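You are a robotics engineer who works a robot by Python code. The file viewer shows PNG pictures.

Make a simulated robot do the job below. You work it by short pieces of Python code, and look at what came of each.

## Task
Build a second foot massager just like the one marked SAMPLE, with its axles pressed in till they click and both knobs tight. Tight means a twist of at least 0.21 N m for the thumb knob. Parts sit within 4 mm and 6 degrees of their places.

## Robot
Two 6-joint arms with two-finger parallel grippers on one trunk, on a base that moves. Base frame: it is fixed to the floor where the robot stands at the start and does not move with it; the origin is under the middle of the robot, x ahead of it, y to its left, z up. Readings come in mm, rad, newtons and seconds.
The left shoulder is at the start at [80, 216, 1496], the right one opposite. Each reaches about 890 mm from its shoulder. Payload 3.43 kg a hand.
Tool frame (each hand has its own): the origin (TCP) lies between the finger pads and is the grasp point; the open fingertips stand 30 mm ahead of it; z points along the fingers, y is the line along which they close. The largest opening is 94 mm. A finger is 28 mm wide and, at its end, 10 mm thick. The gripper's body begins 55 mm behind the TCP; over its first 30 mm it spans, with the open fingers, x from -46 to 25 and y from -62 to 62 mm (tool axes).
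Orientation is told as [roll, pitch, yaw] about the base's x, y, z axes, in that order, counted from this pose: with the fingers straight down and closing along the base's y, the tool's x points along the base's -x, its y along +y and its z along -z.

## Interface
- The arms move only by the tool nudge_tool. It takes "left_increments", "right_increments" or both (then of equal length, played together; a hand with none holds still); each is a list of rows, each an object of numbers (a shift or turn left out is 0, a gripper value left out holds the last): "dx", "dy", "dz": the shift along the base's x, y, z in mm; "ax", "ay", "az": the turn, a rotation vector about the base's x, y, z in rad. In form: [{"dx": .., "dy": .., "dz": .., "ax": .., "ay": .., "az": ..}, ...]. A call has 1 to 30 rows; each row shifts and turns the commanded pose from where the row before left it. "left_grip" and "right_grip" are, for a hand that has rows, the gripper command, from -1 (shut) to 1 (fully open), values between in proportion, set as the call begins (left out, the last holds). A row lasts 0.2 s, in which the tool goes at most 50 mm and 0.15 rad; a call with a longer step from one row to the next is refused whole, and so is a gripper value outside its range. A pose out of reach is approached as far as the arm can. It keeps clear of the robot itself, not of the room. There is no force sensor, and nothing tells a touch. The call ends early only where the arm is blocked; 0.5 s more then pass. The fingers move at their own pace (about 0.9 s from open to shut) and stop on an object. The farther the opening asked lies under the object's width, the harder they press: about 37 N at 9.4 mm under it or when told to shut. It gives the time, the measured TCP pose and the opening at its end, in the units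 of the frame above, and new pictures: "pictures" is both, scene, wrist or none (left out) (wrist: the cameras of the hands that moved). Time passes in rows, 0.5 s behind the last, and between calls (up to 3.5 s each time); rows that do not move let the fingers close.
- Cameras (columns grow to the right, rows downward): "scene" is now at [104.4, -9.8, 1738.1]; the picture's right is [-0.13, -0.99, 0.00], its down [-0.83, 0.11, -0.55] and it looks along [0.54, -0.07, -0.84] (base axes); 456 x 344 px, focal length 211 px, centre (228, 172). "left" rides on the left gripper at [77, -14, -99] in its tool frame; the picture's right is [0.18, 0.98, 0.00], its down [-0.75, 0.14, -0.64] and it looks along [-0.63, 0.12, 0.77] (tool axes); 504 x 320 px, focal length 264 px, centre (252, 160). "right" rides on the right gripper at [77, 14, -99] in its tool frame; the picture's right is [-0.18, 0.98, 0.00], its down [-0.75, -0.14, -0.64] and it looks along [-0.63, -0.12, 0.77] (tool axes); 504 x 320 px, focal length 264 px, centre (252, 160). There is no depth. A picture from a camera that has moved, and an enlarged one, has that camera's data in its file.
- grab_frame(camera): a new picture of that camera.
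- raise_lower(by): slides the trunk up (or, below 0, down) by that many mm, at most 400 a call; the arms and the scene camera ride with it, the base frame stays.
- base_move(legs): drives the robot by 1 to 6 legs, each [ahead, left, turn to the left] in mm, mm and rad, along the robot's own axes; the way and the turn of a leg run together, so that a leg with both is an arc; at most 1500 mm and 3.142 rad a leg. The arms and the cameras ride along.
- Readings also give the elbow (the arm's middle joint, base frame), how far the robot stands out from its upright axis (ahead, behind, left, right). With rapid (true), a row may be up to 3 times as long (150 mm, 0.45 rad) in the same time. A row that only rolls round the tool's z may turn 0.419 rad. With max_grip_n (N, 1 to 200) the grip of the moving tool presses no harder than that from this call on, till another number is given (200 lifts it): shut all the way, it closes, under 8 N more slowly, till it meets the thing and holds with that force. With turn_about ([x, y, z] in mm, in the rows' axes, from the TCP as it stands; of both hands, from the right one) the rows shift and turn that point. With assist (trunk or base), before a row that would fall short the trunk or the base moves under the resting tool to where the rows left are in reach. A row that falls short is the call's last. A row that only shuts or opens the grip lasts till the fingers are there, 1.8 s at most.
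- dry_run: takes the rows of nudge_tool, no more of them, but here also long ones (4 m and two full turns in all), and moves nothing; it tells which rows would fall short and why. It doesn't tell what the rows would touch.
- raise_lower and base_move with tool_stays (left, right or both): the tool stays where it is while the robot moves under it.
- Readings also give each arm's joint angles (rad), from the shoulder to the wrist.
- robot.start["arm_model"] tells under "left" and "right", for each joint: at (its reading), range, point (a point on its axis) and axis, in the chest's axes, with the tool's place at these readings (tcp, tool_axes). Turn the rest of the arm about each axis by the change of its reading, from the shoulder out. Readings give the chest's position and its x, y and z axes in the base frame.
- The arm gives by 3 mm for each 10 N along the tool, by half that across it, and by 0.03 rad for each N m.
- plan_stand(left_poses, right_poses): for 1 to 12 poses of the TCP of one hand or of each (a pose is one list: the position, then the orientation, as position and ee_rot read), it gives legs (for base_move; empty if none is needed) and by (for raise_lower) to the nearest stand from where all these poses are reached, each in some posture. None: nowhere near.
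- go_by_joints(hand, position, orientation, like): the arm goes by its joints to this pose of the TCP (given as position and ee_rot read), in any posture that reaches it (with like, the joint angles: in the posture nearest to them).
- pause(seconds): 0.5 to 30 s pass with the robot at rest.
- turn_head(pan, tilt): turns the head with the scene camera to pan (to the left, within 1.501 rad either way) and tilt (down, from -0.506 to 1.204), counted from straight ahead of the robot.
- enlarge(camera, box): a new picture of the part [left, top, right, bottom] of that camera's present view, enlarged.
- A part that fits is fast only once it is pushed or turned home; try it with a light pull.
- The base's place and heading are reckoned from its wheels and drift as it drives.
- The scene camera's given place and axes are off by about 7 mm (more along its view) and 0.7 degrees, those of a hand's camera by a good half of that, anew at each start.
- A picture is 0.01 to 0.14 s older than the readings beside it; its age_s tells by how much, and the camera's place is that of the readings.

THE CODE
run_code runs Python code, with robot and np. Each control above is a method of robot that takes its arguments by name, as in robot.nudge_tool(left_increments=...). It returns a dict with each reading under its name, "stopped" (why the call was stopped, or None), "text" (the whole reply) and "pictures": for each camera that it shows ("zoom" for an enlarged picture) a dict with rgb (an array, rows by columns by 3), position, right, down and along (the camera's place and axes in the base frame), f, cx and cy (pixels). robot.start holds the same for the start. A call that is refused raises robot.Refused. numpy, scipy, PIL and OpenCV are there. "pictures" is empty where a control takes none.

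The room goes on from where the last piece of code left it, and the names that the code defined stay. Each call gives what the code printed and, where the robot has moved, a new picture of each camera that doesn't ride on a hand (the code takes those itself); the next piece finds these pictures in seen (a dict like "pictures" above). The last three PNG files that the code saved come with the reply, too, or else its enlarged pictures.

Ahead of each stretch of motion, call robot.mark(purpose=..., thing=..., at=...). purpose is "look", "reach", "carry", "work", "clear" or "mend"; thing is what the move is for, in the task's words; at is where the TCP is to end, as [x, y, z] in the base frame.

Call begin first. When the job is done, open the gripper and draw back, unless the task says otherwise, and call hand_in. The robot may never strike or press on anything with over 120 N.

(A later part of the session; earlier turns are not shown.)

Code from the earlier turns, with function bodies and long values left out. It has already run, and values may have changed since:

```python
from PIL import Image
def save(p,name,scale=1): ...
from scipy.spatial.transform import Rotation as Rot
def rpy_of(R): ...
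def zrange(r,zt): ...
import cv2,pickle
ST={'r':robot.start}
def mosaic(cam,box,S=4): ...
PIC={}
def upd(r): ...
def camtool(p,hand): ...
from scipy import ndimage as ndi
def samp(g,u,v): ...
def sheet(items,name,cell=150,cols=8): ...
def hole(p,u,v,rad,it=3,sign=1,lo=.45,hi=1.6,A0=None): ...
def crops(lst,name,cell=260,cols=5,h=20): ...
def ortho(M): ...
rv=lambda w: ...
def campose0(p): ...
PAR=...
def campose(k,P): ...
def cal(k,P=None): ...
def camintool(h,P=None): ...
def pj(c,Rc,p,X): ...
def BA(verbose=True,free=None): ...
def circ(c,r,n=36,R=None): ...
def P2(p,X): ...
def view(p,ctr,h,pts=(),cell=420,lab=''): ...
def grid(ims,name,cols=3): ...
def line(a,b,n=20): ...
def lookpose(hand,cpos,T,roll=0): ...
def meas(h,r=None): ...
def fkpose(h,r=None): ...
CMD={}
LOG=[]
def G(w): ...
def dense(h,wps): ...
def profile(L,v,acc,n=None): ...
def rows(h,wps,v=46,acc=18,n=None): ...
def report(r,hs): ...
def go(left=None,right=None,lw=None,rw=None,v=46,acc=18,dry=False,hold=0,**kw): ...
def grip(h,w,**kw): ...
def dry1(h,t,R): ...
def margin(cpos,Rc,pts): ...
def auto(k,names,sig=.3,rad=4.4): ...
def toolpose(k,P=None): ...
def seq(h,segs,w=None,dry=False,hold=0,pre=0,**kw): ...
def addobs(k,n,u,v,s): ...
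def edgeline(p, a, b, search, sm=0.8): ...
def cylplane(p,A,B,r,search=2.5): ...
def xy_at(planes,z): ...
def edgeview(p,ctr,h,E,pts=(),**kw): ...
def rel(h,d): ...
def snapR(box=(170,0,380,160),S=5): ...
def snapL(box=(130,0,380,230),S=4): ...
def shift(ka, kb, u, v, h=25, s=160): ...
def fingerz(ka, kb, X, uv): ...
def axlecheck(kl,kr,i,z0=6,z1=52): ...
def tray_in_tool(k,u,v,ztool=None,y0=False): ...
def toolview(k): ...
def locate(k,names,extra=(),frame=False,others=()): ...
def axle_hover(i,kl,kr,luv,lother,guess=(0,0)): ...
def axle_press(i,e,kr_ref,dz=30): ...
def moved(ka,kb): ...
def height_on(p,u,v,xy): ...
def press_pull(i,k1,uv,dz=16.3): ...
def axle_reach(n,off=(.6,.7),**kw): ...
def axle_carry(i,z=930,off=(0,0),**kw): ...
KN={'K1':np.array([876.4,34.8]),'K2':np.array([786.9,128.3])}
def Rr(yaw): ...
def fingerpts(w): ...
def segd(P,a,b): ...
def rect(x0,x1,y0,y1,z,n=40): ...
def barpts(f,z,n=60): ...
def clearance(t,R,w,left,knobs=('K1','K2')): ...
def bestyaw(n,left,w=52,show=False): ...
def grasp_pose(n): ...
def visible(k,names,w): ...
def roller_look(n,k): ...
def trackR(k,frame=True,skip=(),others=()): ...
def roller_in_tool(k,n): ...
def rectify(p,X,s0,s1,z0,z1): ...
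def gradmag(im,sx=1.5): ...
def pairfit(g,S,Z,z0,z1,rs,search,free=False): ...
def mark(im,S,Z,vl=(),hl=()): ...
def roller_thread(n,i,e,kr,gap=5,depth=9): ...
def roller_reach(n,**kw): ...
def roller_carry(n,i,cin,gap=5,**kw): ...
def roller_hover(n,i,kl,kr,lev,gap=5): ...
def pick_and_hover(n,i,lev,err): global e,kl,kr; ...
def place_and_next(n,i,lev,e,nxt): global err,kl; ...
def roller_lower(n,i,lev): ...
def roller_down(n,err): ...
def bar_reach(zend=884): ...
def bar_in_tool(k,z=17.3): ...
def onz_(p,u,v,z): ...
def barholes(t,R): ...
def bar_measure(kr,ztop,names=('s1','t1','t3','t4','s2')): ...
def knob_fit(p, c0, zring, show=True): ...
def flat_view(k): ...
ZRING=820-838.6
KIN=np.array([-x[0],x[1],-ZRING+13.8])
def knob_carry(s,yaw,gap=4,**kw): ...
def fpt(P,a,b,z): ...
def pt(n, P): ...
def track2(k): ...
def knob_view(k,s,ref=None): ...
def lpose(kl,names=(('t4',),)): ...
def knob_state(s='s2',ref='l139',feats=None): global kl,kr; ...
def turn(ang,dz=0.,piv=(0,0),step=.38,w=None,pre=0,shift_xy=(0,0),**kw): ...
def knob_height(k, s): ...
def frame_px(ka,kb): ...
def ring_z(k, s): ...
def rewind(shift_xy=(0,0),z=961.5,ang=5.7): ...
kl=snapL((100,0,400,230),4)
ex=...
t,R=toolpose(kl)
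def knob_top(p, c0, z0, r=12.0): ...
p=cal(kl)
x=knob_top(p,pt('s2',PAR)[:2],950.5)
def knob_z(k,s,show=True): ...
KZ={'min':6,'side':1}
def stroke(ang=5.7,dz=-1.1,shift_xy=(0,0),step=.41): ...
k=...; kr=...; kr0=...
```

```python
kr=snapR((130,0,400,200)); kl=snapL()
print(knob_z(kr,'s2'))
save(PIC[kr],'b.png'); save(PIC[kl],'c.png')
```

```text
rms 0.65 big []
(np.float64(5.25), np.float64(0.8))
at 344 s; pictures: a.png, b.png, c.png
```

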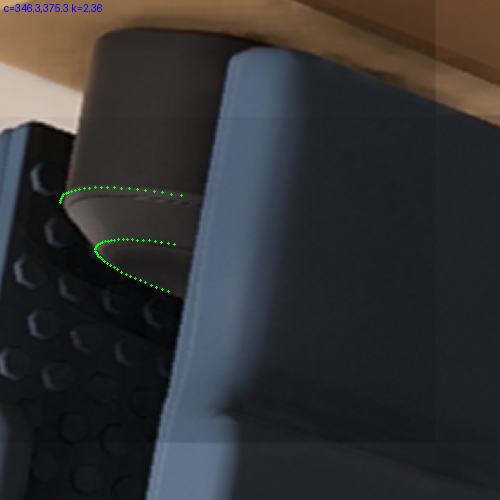

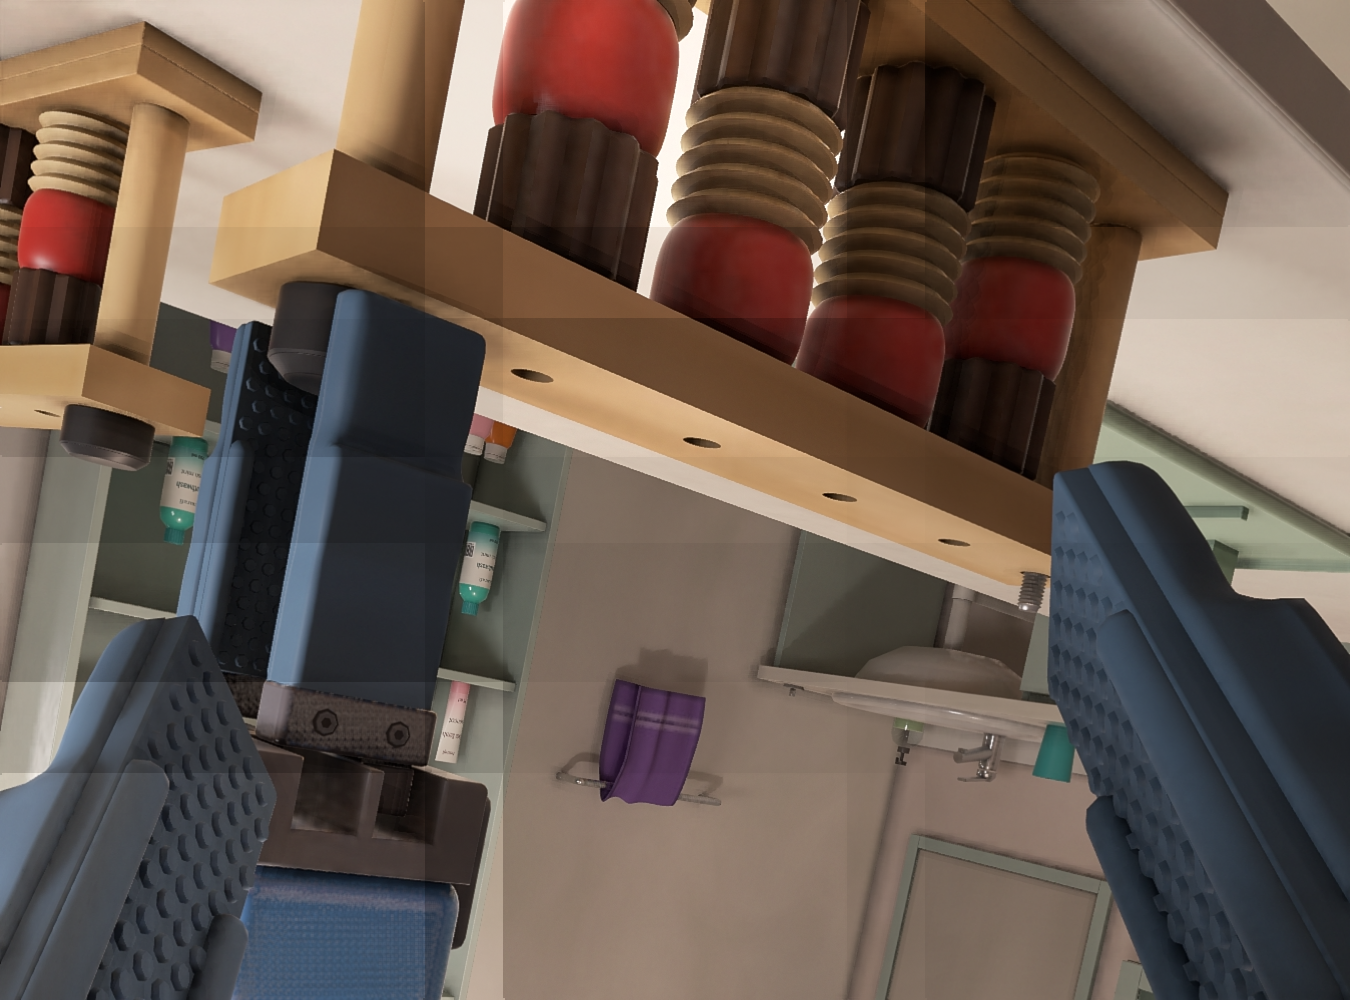

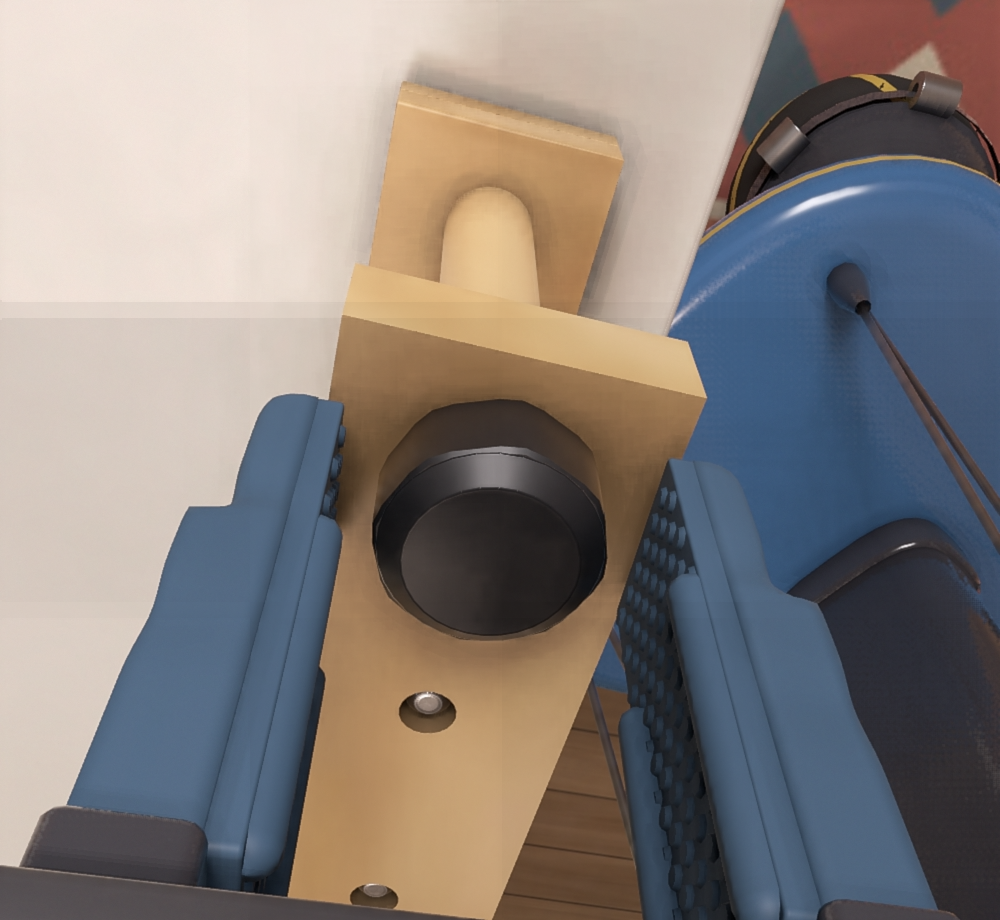

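```python
def lag():
    r=ST['r'];c,Rc=CMD['left'];p,R=meas('left',r);pf,Rf=fkpose('left',r)
    return np.round(1000*Rot.from_matrix(R@Rc.T).as_rotvec()[2],1),np.round(1000*Rot.from_matrix(Rf@Rc.T).as_rotvec()[2],1)
for h,c,Rc,r in LOG[-14:]:
    p,R=meas('left',r);pf,Rf=fkpose('left',r)
    print(np.round(c,1),round(rpy_of(Rc)[2],2),'meas',np.round(1000*Rot.from_matrix(R@Rc.T).as_rotvec(),1),'fk',np.round(1000*Rot.from_matrix(Rf@Rc.T).as_rotvec(),1),r['left_gripper_width'],r['left_joint angles'][-1],np.round(p-c,1))
k_before=kr
stroke(3.6,dz=-1.7)
print('lag',lag())
kr=snapR((130,0,400,200)); kl=snapL()
print(frame_px(k_before,kr))
print(knob_z(kr,'s2'))
save(PIC[kr],'b.png'); save(PIC[kl],'c.png')
```

```text
[ 559.9 -487.2  967.2] 1.6 meas [-1.1  5.  -0. ] fk [-0.7  5.   1.5] 30.6 2.826 [1.8 0.2 0.8]
[ 560.2 -487.5  960.2] 1.6 meas [0.9 3.  0. ] fk [ 0.5  3.  -0. ] 30.6 2.826 [2.  0.5 6. ]
[ 559.6 -485.3  961. ] -1.54 meas [-4.  -1.1  1.6] fk [-5.6 -2.7  1.2] 30.3 -0.314 [ 2.1 -2.   4.8]
[ 560.7 -487.5  961.3] 2.19 meas [-4.   2.1  2.4] fk [-3.6  0.4  3.3] 30.3 -2.862 [ 0.7 -1.2  2.3]
[ 559.8 -486.6  962. ] 1.61 meas [ 0.1 -2.   4.6] fk [ 0.9 -3.   2.4] 43.5 2.841 [ 2.2 -1.4 -0.8]
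[ 559.5 -485.6  962. ] 1.61 meas [ 0.1 -2.   4.6] fk [ 0.9 -2.8  2.6] 30.5 2.841 [ 3.5 -0.3 -1.5]
[ 559.5 -485.6  960.9] 2.19 meas [ 1.4 -0.2  1.4] fk [-1.  -2.2  1.5] 30.4 -2.862 [ 2.9  0.9 -0.6]
[ 559.5 -485.6  962.8] 1.61 meas [-1.  -0.  -0.4] fk [-2.6  1.1 -0.7] 43.3 2.834 [ 3.1 -1.3 -0.7]
[ 559.5 -485.6  962.8] 1.61 meas [-2.9 -2.1  2.6] fk [ 0.6 -1.7 -0.4] 30.6 2.836 [ 2.6 -1.4 -0.3]
[ 559.5 -485.6  960.2] 2.19 meas [ 5.2  1.3 -3.6] fk [ 4.  -1.2 -4.5] 30.4 -2.866 [ 3.  -0.9  1.2]
[ 559.5 -485.6  963.3] 1.61 meas [1.  1.  4.6] fk [ 2.6 -1.3  4.4] 42.4 2.841 [ 1.6  1.5 -0.4]
[ 559.5 -485.6  963.3] 1.61 meas [1.  1.  4.6] fk [2.2 0.4 3.2] 30.6 2.84 [ 1.9  1.4 -0.7]
[ 559.5 -485.6  960.7] 2.19 meas [ 1.3  3.4 -2.6] fk [-1.   1.2 -4.6] 30.6 -2.868 [1.9 0.  0.2]
[ 559.5 -485.6  963.3] 1.61 meas [-1.2  5.   0.6] fk [-1.   2.7  3.2] 42.6 2.838 [ 1.7  0.5 -1. ]
left t 344.9 cmd [ 559.5 -485.6  963.3] meas-cmd [ 1.7  0.3 -1.2] fk-cmd [ 2.2 -0.9  0.1] rot [1. 5. 1.] w 30.7 chest z 1472.7 q [-0.698, 0.592, 0.0, 1.018, 0.003, -1.611, 2.838]
left t 347.5 cmd [ 559.5 -485.6  961.6] meas-cmd [2.  0.  0.6] fk-cmd [ 2.2 -0.1  0.5] rot [ 3.  2. 13.] w 30.5 chest z 1472.6 q [-0.7, 0.59, 0.0, 1.018, -0.002, -1.609, -0.75]
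lag (np.float64(12.6), np.float64(13.6))
{'sample': [-1.1, -1.1], 'far_end': [-1.2, -2.4], 'near_end': [-0.6, -0.1]}
rms 0.71 big []
(np.float64(4.75), np.float64(1.2))
at 347 s; pictures: scene, a.png, b.png, c.png
```

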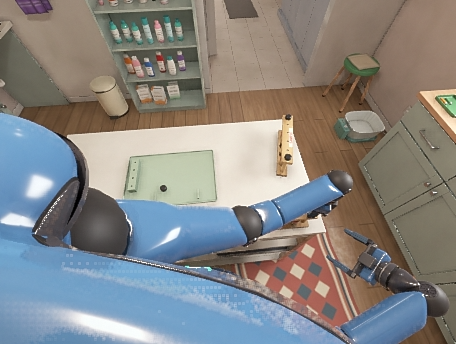

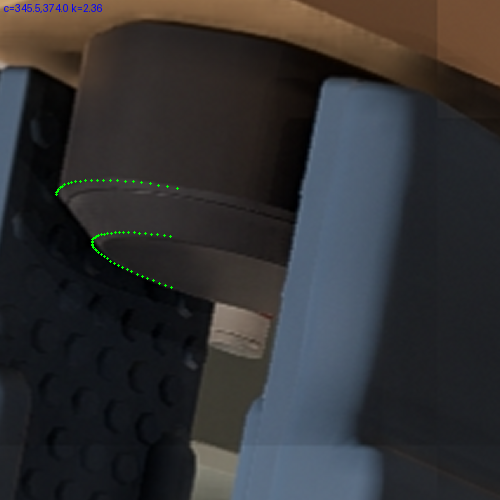

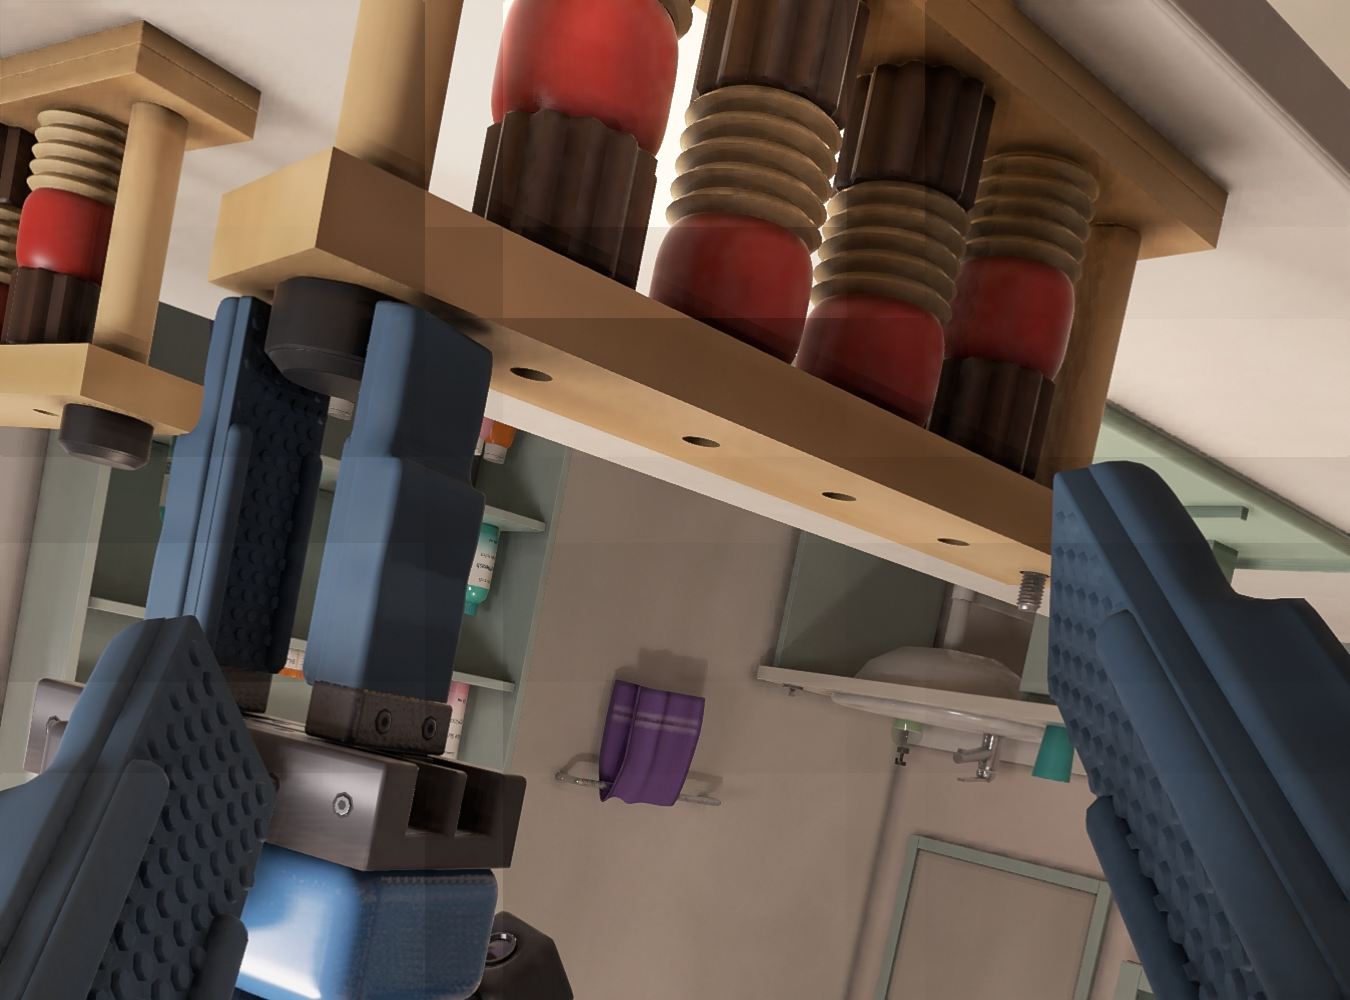

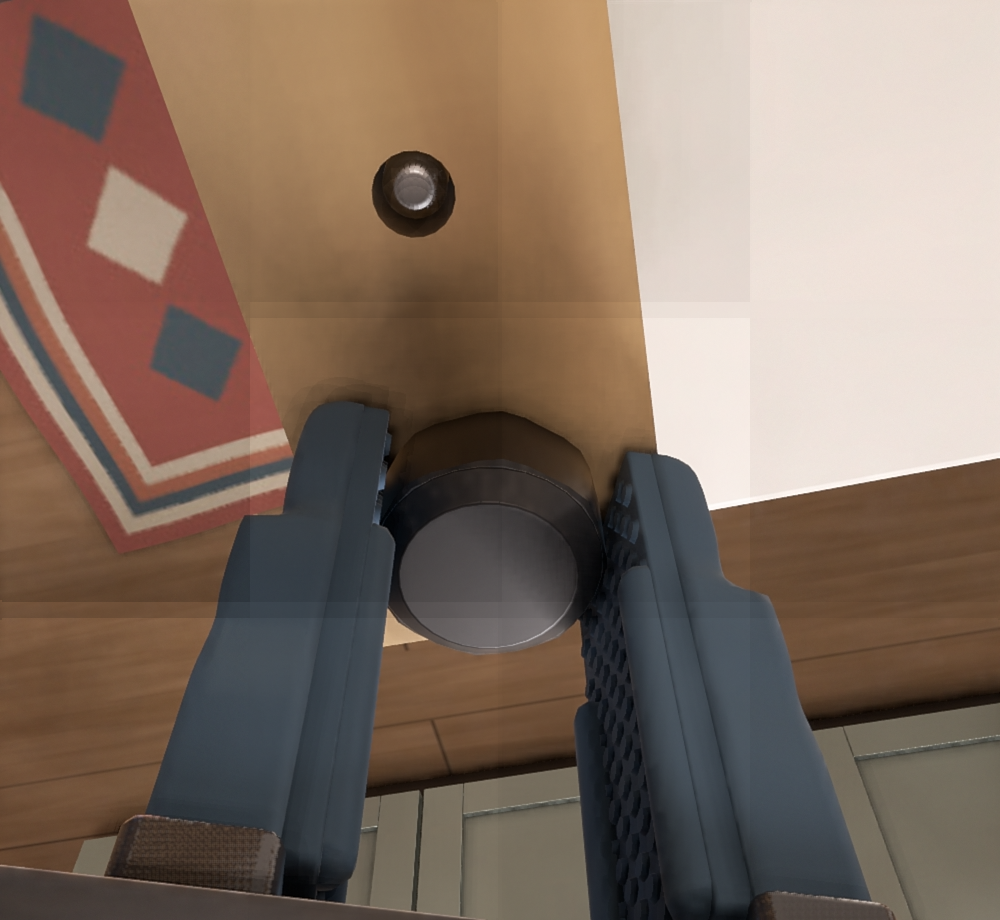

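```python
kl0=kl;kr0=kr
robot.mark(purpose='work',thing='tighten the knob',at=list(CMD['left'][0]))
turn(-.25,step=.13)
print('lag',lag())
kr=snapR((130,0,400,200)); kl=snapL()
print(frame_px(kr0,kr))
print(knob_z(kr,'s2'))
A=PIC[kl0]['rgb'][380:680,350:650];B=PIC[kl]['rgb'][380:680,350:650]
def gam(a): return (255*np.clip(a/255.*1.8,0,1)**.7).astype(np.uint8)
Image.fromarray(np.hstack([cv2.resize(gam(x),None,fx=2.5,fy=2.5,interpolation=cv2.INTER_CUBIC) for x in (A,B)])).save('b.png')
```

```text
left t 348.5 cmd [ 559.5 -485.6  961.6] meas-cmd [ 2.1 -0.5  0.6] fk-cmd [ 2.  -0.1  0.2] rot [1. 2. 5.] w 30.7 chest z 1472.7 q [-0.698, 0.59, 0.0, 1.016, 0.002, -1.607, -1.012]
lag (np.float64(4.6), np.float64(3.3))
{'sample': [1.2, 0.6], 'far_end': [0.1, 2.3], 'near_end': [-0.4, 0.2]}
rms 0.73 big []
(np.float64(4.75), np.float64(1.2))
at 348 s; pictures: scene, a.png, b.png
```

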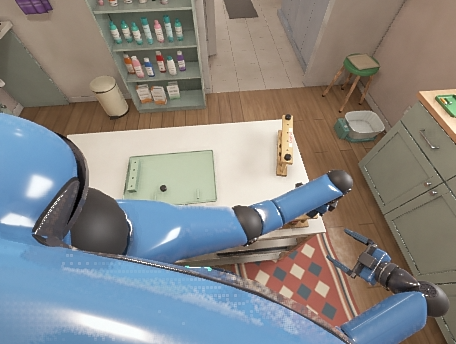

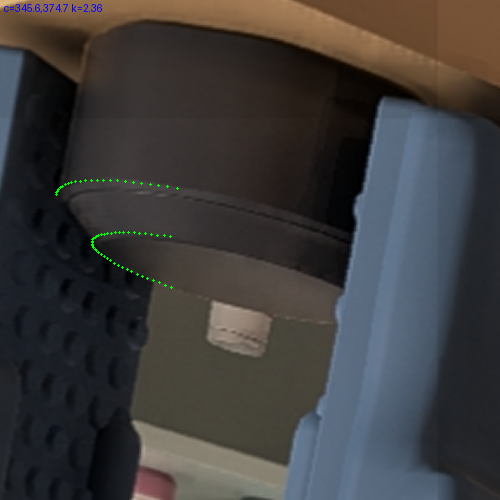

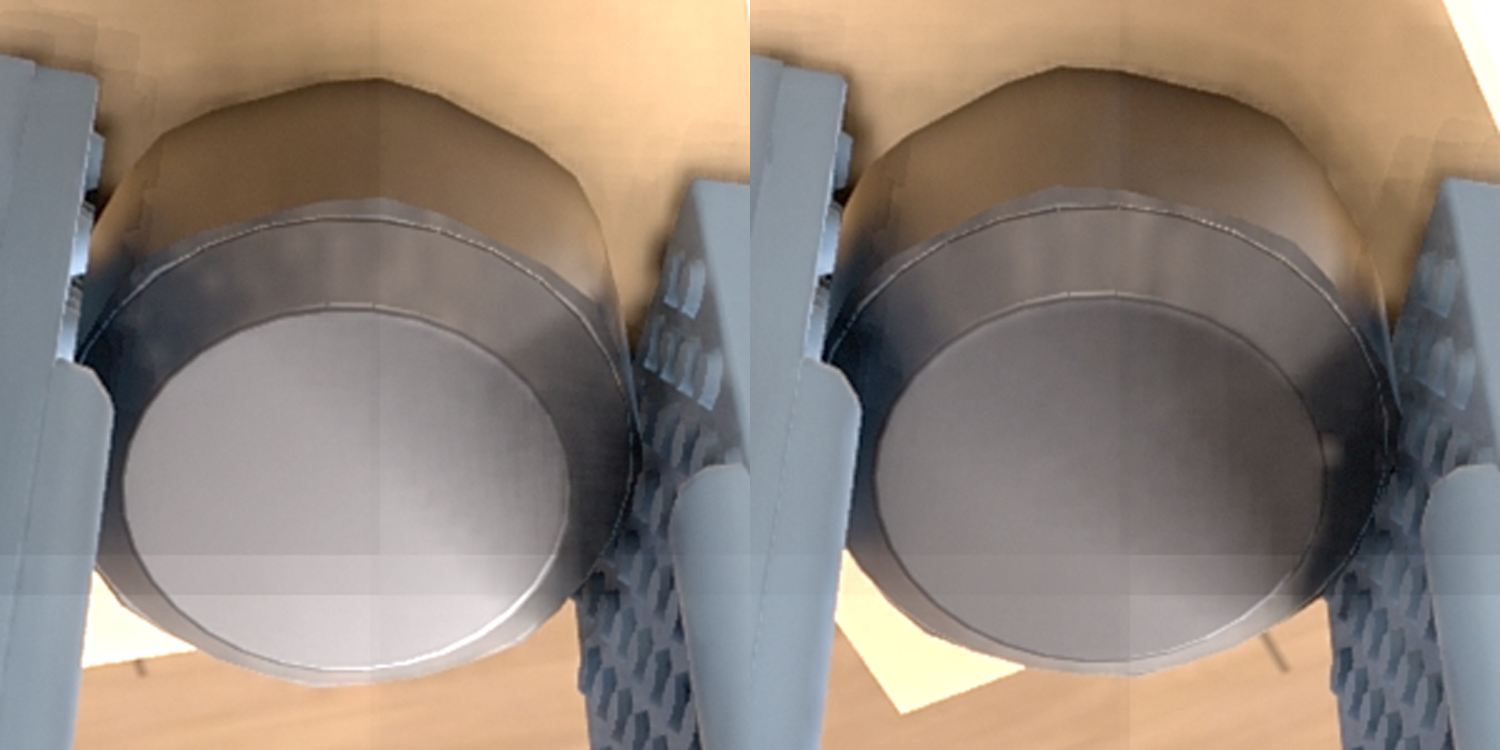

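```python
kl1=kl;kr1=kr
robot.mark(purpose='work',thing='tighten the knob',at=list(CMD['left'][0]))
turn(-.15,step=.06,w=0,pre=2,max_grip_n=200)
print('lag',lag())
kr=snapR((130,0,400,200)); kl=snapL()
print(frame_px(kr1,kr))
def unwrap(k,c=None,ztop=None):
    tv=flat_view(k)
    return tv
print(KIN, ZRING)
for k in (kl0,kl1,kl):
    x=knob_fit(flat_view(k),[1,0],ZRING+3,show=False);print(k,np.round(x,3))
A=PIC[kl1]['rgb'][380:680,350:650];B=PIC[kl]['rgb'][380:680,350:650]
Image.fromarray(np.hstack([cv2.resize(gam(x),None,fx=2.5,fy=2.5,interpolation=cv2.INTER_CUBIC) for x in (A,B)])).save('b.png')
```

```text
left t 350.0 cmd [ 559.5 -485.6  961.6] meas-cmd [ 1.4  0.  -0.6] fk-cmd [ 2.1 -0.3 -0. ] rot [-0. -1.  4.] w 30.1 chest z 1472.7 q [-0.698, 0.592, 0.0, 1.012, 0.002, -1.606, -1.161]
lag (np.float64(3.6), np.float64(4.3))
{'sample': [-0.3, -0.3], 'far_end': [-0.1, -1.7], 'near_end': [-0.3, -0.7]}
[-1.09483793  0.38489467 32.4       ] -18.600000000000023
l160 [ 0.896 -0.06   0.328 12.832]
l162 [ 0.165 -0.023  0.128 12.436]
l164 [ 0.025 -0.206  0.207 12.748]
at 350 s; pictures: scene, b.png
```

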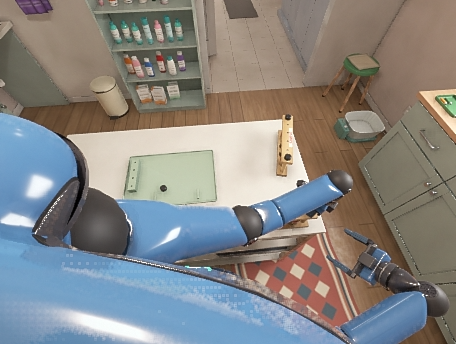

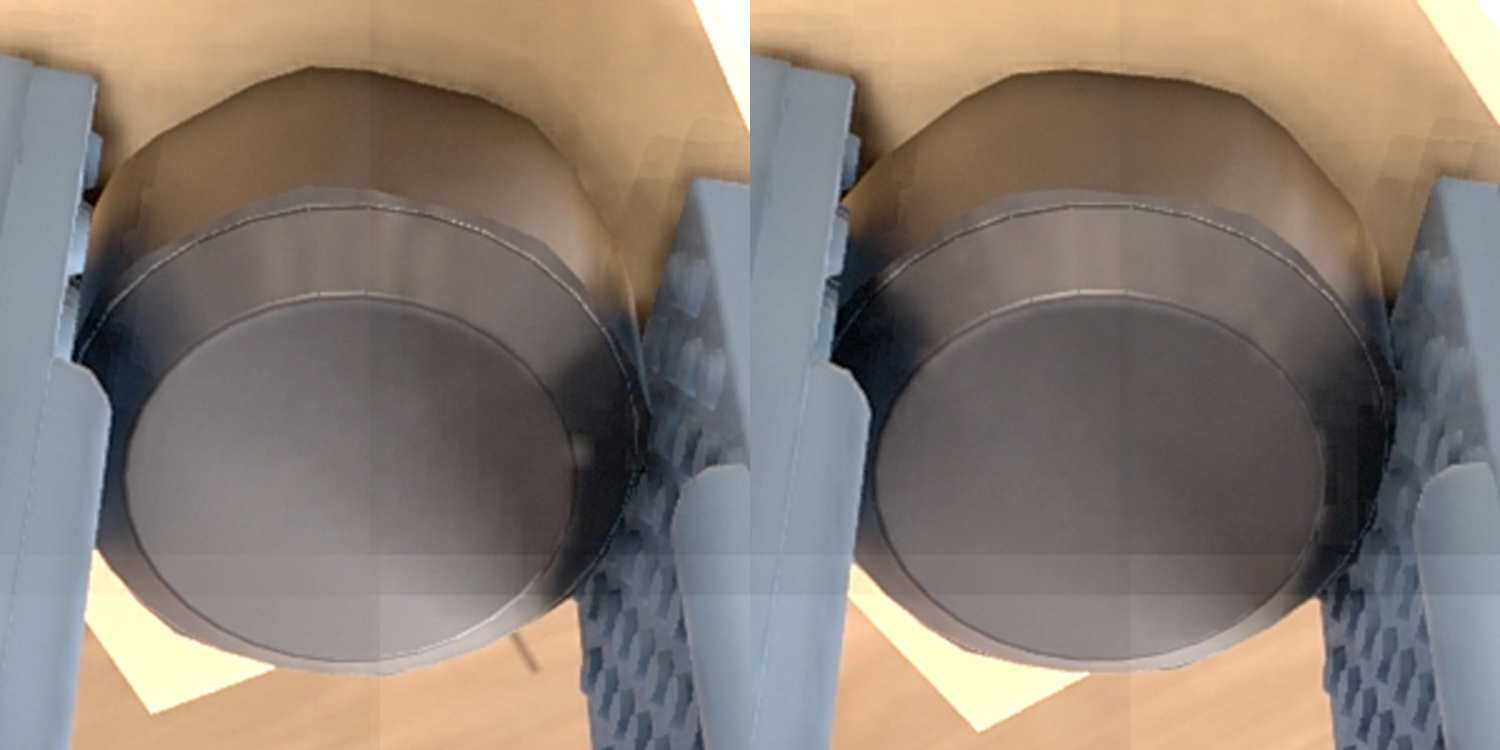

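```python
def topdown(k,z,half=60,res=.1):
    tv=flat_view(k);xs=np.arange(-half,half,res);X,Y=np.meshgrid(xs,-xs)
    Q=P2(tv,np.stack([X.ravel(),Y.ravel(),z+0*X.ravel()],1)).astype(np.float32)
    return cv2.remap(tv['rgb'],Q[:,0].reshape(X.shape),Q[:,1].reshape(X.shape),cv2.INTER_LINEAR)
ks=['l158',kl0,kl1,kl]
ims=[topdown(k,-32.5,70,.2) for k in ks]
Image.fromarray(np.vstack([np.hstack(ims[:2]),np.hstack(ims[2:])])).save('a.png')
for k in ks: print(k,PIC[k]['st']['left_joint angles'],PIC[k]['st'].get('left_ee_rot'))
print(robot.start['text'][:3000])
```

```text
l158 [-0.698, 0.59, 0.0, 1.023, 0.003, -1.613, 2.838] [0.005, 0.001, 1.609]
l160 [-0.7, 0.59, 0.0, 1.018, -0.002, -1.609, -0.75] [-0.003, 0.002, -1.979]
l162 [-0.698, 0.59, 0.0, 1.016, 0.002, -1.607, -1.012] [-0.002, 0.0, -2.237]
l164 [-0.698, 0.592, 0.0, 1.012, 0.002, -1.606, -1.161] [0.001, 0.001, -2.388]
t: 0.0
left_position: [486.3, 147.1, 1029.9]
left_ee_rot: [0.001, -0.001, 0.001]
left_gripper_width: 94.2
left_joint angles: [-0.166, 0.19, 0.0, 1.778, 0.0, -1.969, 0.166]
left_elbow: [184.1, 199.1, 1151.2]
right_position: [407.5, -216.3, 1028.7]
right_ee_rot: [0.0, -0.003, 0.001]
right_gripper_width: 94.0
right_joint angles: [0.0, -0.037, 0.0, 2.051, 0.0, -2.011, 0.0]
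right_elbow: [102.3, -215.3, 1132.4]
trunk travel left (down, up): [-827.0, 13.0]
robot x, y, heading: [-0.3, -3.8, -0.0]
stands out: [533.0, 332.0, 304.0, 305.0]
chest position: [1.5, -0.7, 1496.2]
chest axes: [[1.0, 0.0, -0.0002], [0.0, 1.0, 0.0], [0.0002, 0.0, 1.0]]
head pan, tilt: [-0.131, 0.991]
at 350 s; pictures: a.png
```

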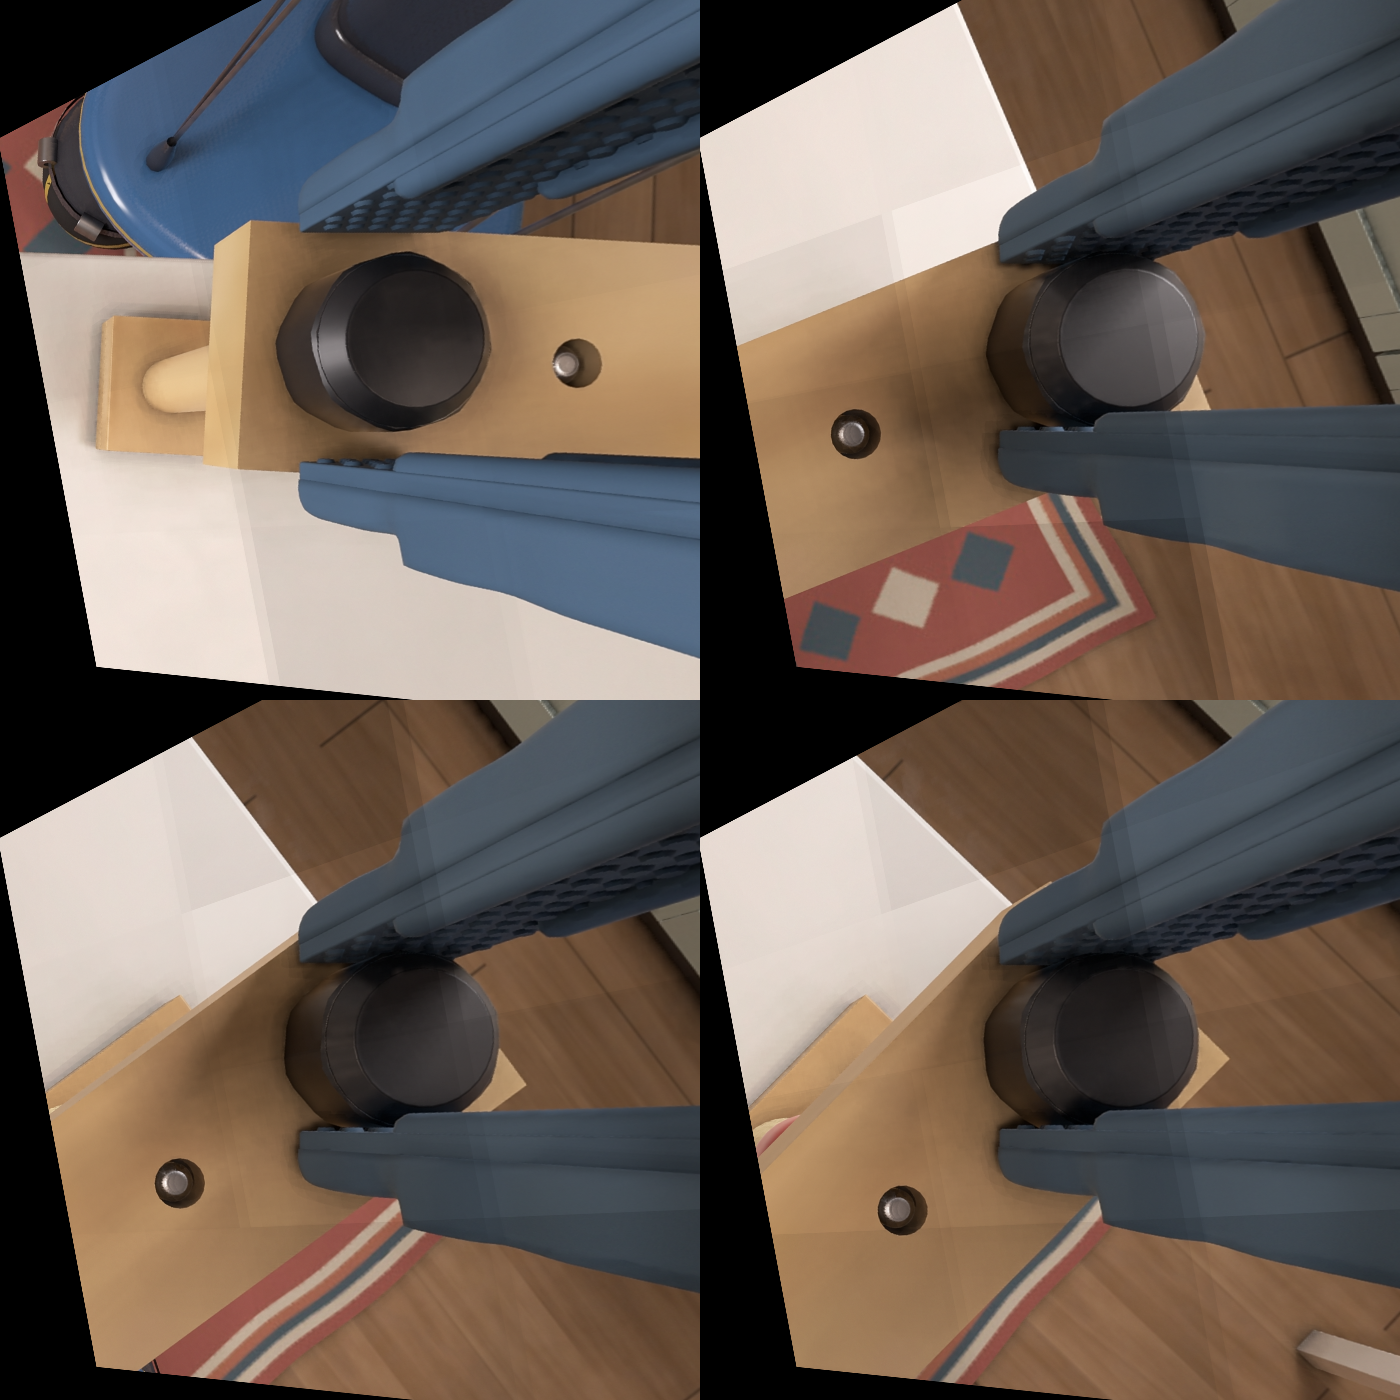

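```python
def edge_dir(k,p0,p1,z=-32.5):
    # p0,p1 in pixels of the 700 px rectified view
    tv=flat_view(k);f=lambda p:np.array([p[0]*.2-70,70-p[1]*.2,z]);A,B=f(p0),f(p1);d=(B-A)/np.linalg.norm(B-A);n=np.array([-d[1],d[0],0])
    L=np.log(tv['rgb'].astype(float)+15);out=[]
    for t in np.linspace(0,1,60):
        s=np.arange(-1.2,1.2,.03);Q=P2(tv,A+(B-A)*t+s[:,None]*n)
        g=sum(ndi.gaussian_filter1d(samp(L[...,c],Q[:,0],Q[:,1]),4,order=1)**2 for c in range(3));j=g.argmax();out.append((t*np.linalg.norm(B-A),s[j]))
    o=np.array(out);m=np.ones(len(o),bool)
    for _ in range(3):
        c=np.polyfit(o[m,0],o[m,1],1);e=o[:,1]-np.polyval(c,o[:,0]);m=abs(e)<max(.05,2*e[m].std())
    return np.arctan2(d[1],d[0])+c[0],e[m].std()
E={'l158':[((540,236),(695,244)),((245,469),(295,471))],'l160':[((45,343),(295,243)),((92,597),(340,498))],'l162':[((70,402),(290,238)),((160,668),(395,499))],'l164':[((70,462),(295,238)),((215,675),(395,503))]}
for k,es in E.items():
    r=[edge_dir(k,*e) for e in es];yaw=PIC[k]['st']['left_ee_rot'][2]
    print(k,np.round(r,4).tolist(),'yaw+dir',np.round([((a+yaw+np.pi/2)%np.pi) for a,_ in r],4))
def outline(k,z=-32.5,c=(0.,0.)):
    tv=flat_view(k);L=np.log(tv['rgb'].astype(float)+15);th=np.arange(np.pi-.9,np.pi+.9,.01);o=[]
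    for a in th:
        s=np.arange(12.5,18.5,.03);Q=P2(tv,np.stack([c[0]+s*np.cos(a),c[1]+s*np.sin(a),z+0*s],1))
        g=sum(ndi.gaussian_filter1d(samp(L[...,cc],Q[:,0],Q[:,1]),5,order=1) for cc in range(3));o.append(s[g.argmax()])
    return th,np.array(o)
W_=np.full((600,1200,3),255,np.uint8)
for k,col in zip(['l158',kl0,kl1,kl],[(0,0,0),(255,0,0),(0,160,0),(0,0,255)]):
    th,o=outline(k,c=(3,0));yaw=PIC[k]['st']['left_ee_rot'][2]
    if k=='l158': yaw=-2.2
    o=o-np.polyval(np.polyfit(th,o,2),th)
    P_=np.stack([600+(th-np.pi+yaw+2.2)*500,300-o*400],1).astype(np.int32);cv2.polylines(W_,[P_],False,col,2)
Image.fromarray(W_).save('a.png')
```

```text
l158 [[-0.0559, 0.0189], [-0.055, 0.0185]] yaw+dir [3.1239 3.1248]
l160 [[0.3825, 0.0137], [0.3837, 0.0196]] yaw+dir [3.1159 3.1171]
l162 [[0.6333, 0.0166], [0.6122, 0.5663]] yaw+dir [3.1087 3.0876]
l164 [[0.7913, 0.0191], [0.7587, 0.486]] yaw+dir [3.1157 3.0831]
at 350 s; pictures: a.png
```

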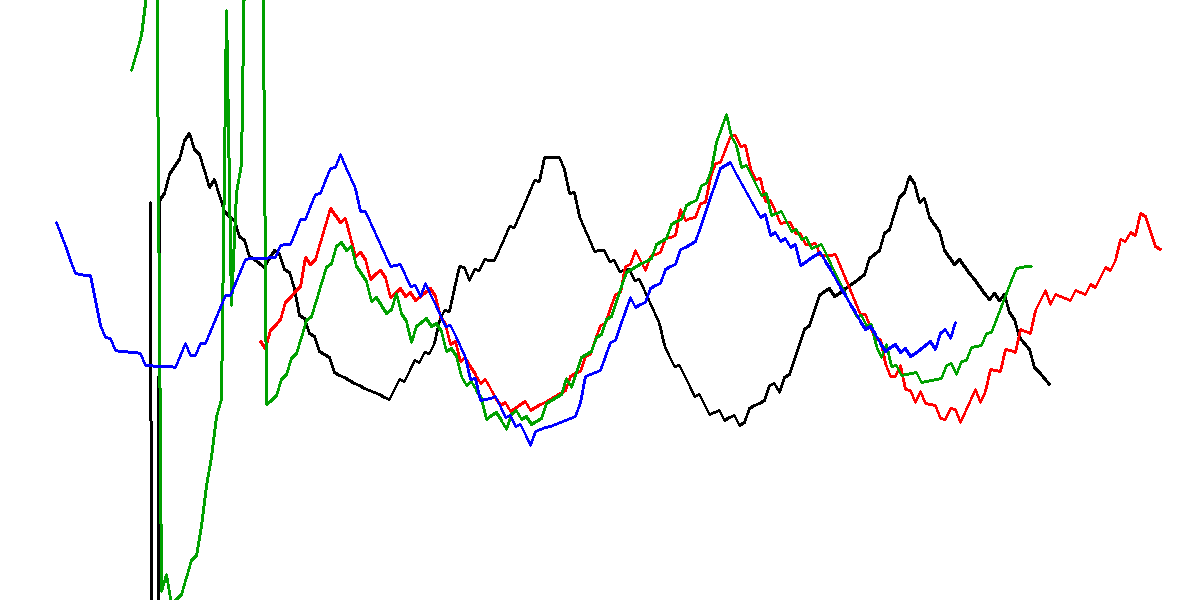

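```python
kl2=kl;kr2=kr
robot.mark(purpose='work',thing='tighten the knob',at=list(CMD['left'][0]))
turn(-.42,step=.3)
print('lag',lag())
kr=snapR((130,0,400,200)); kl=snapL()
print(frame_px(kr2,kr))
ims=[topdown(k,-32.5,70,.2) for k in (kl2,kl)]
Image.fromarray(np.hstack(ims)).save('a.png')
def phase_plot(ks,ref=-2.2,fn='b.png'):
    W_=np.full((400,1200,3),255,np.uint8)
    for k,col in zip(ks,[(0,0,0),(255,0,0),(0,160,0),(0,0,255)]):
        th,o=outline(k,c=(3,0));yaw=PIC[k]['st']['left_ee_rot'][2]
        o=o-np.polyval(np.polyfit(th,o,2),th);d=(yaw-ref+np.pi)%(2*np.pi)-np.pi
        P_=np.stack([600+(th-np.pi+d)*400,200-o*300],1).astype(np.int32);cv2.polylines(W_,[P_],False,col,2)
    Image.fromarray(W_).save(fn)
phase_plot([kl0,kl2,kl])
```

```text
left t 350.9 cmd [ 559.5 -485.6  961.6] meas-cmd [ 1.2 -0.2 -0.8] fk-cmd [ 1.6 -0.8 -0.2] rot [ 2.  1. 13.] w 31.2 chest z 1472.6 q [-0.7, 0.592, 0.0, 1.012, 0.0, -1.606, -1.571]
lag (np.float64(12.6), np.float64(12.4))
{'sample': [0.6, 0.8], 'far_end': [2.1, 1.1], 'near_end': [0.3, 0.7]}
at 351 s; pictures: scene, a.png, b.png
```

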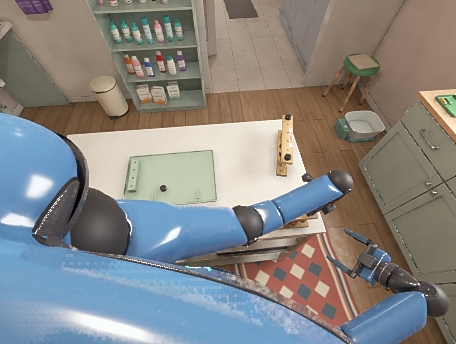

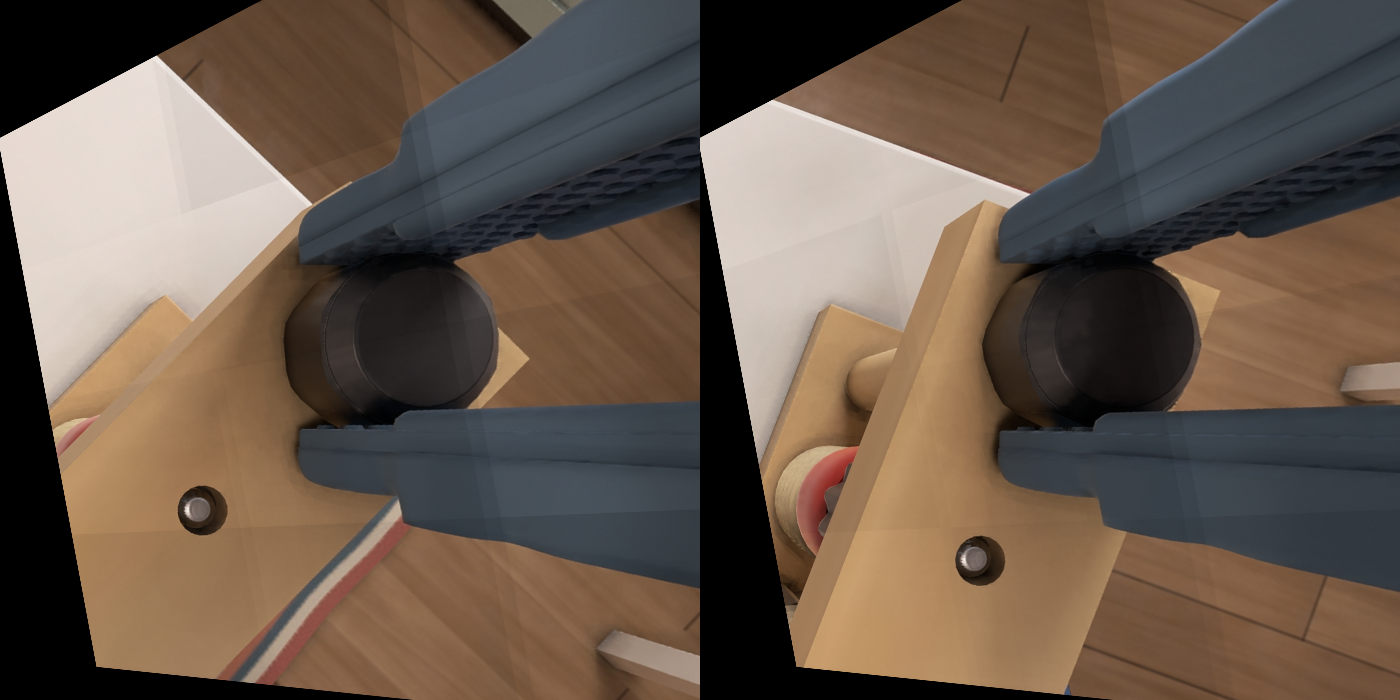

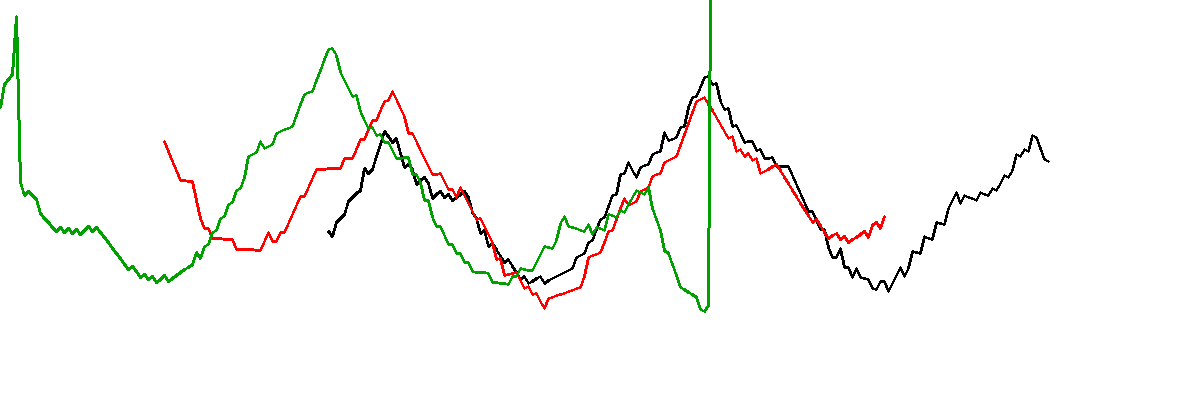

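```python
for h,c,Rc,r in LOG[-30:-18]:
    p,R=meas(h,r)
    print(h,r['t'],np.round(c,1),np.round(rpy_of(Rc),2),r['left_gripper_width'],r['left_joint angles'],np.round(p-c,1))
print(KN)
K2=np.array(KN['K2'][:2])
plan=[([(rel('left',[0,0,32]),None)],22,14),([(np.array([690,-215,1015.]),[0,0,-1.55]),(np.r_[K2-[18,35],935],[0,0,-.35]),(np.r_[K2-[1.2,-.7],872],[0,0,-.1])],46,15)]
seq('left',plan,pre=2,dry=True)
```

```text
left 280.9 [938.6 106.7 888.3] [ 0.    0.   -1.56] 49.5 [0.658, 0.81, 0.0, 0.374, 0.002, -1.183, -1.689] [ 2.2 -1.1  3.7]
right 280.9 [ 400.7 -520.1 1010.6] [-0.53 -0.83  1.19] 49.5 [0.658, 0.81, 0.0, 0.374, 0.002, -1.183, -1.689] [ 1.1 -2.9 -2.3]
left 284.9 [ 677.3 -359.7  987.3] [ 0.    0.   -1.58] 49.5 [-0.387, 0.415, 0.0, 1.393, 0.0, -1.812, -0.667] [ 0.6 -1.7  3.1]
left 287.3 [ 561.3 -360.4  977.3] [ 0.    0.   -1.58] 49.5 [-0.599, 0.239, 0.0, 1.623, 0.0, -1.866, -0.456] [ 2.3 -1.3  3.5]
left 288.5 [ 561.5 -361.3  967.8] [ 0.    0.   -1.58] 49.5 [-0.6, 0.237, 0.0, 1.595, 0.0, -1.836, -0.456] [3.  0.1 2.7]
left 290.3 [ 561.5 -361.2  941.8] [ 0.    0.   -1.58] 49.5 [-0.599, 0.229, 0.0, 1.529, 0.0, -1.759, -0.457] [ 1.7 -0.2  4.5]
left 291.4 [ 561.5 -361.2  941.8] [ 0.    0.   -1.58] 64.4 [-0.599, 0.225, 0.0, 1.527, 0.0, -1.752, -0.456] [ 1.7 -0.1  3.1]
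left 296.3 [875.4  35.5 870.5] [ 0.  0. -0.] 64.4 [0.531, 0.461, 0.0, 0.949, 0.0, -1.408, -0.005] [ 2.3 -1.8  2. ]
left 297.6 [875.9  37.5 835.9] [ 0.  0. -0.] 44.2 [0.538, 0.51, 0.0, 0.752, 0.0, -1.26, -0.01] [ 1.8 -2.   2.7]
left 299.3 [875.9  37.5 835.9] [ 0.  0. -0.] 30.6 [0.536, 0.515, 0.0, 0.745, 0.0, -1.258, -0.01] [ 2.3 -2.5  3.2]
left 304.3 [ 560.2 -489.1  976.2] [0.  0.  1.6] 30.6 [-0.698, 0.597, 0.0, 1.056, 0.005, -1.653, 2.827] [ 3.1 -0.3  2.2]
left 305.5 [ 559.9 -487.2  967.2] [0.  0.  1.6] 30.6 [-0.696, 0.59, 0.0, 1.037, 0.005, -1.628, 2.826] [1.8 0.2 0.8]
{'K1': array([876.4,  34.8]), 'K2': array([786.9, 128.3])}
28 rows (not moved): every row is in reach
at 351 s; pictures: scene
```

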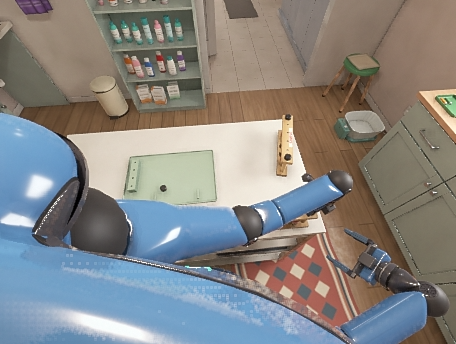

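```python
robot.mark(purpose='reach',thing='second thumb knob',at=[float(K2[0]),float(K2[1]),838.])
seq('left',plan,pre=3,w=46)
kl=snapL((130,0,380,200));kr=snapR((130,0,400,200))
PAR['e_'+kl]=np.zeros(6)
print([ (k,np.round(v,3)) for k,v in PAR.items() if k.startswith('e_l')][-6:])
x=knob_fit(cal(kl),K2,820);print(x)
save(PIC[kl],'b.png');save(PIC[kr],'c.png')
```

```text
left t 357.3 cmd [785.7 129.  872. ] meas-cmd [ 1.7  1.4 -2. ] fk-cmd [ 1.8  2.3 -1.4] rot [-4.  7.  2.] w 45.7 chest z 1472.7 q [0.764, 0.201, 0.0, 1.33, 0.002, -1.538, -0.335]
[('e_l138', array([0., 0., 0., 0., 0., 0.])), ('e_l139', array([-1.221, -1.303, -0.164, -0.47 ,  0.257,  0.71 ])), ('e_l142', array([-0.869, -1.616, -0.152, -0.014,  0.126,  0.586])), ('e_l144', array([-0.549, -2.415, -0.25 , -0.674, -0.103,  0.565])), ('e_l150', array([-1.6  , -1.361, -1.256, -0.209,  0.803,  0.315])), ('e_l167', array([0., 0., 0., 0., 0., 0.]))]
[783.45507736 127.71395803   0.44912487  13.60666982]
at 357 s; pictures: scene, a.png, b.png, c.png
```

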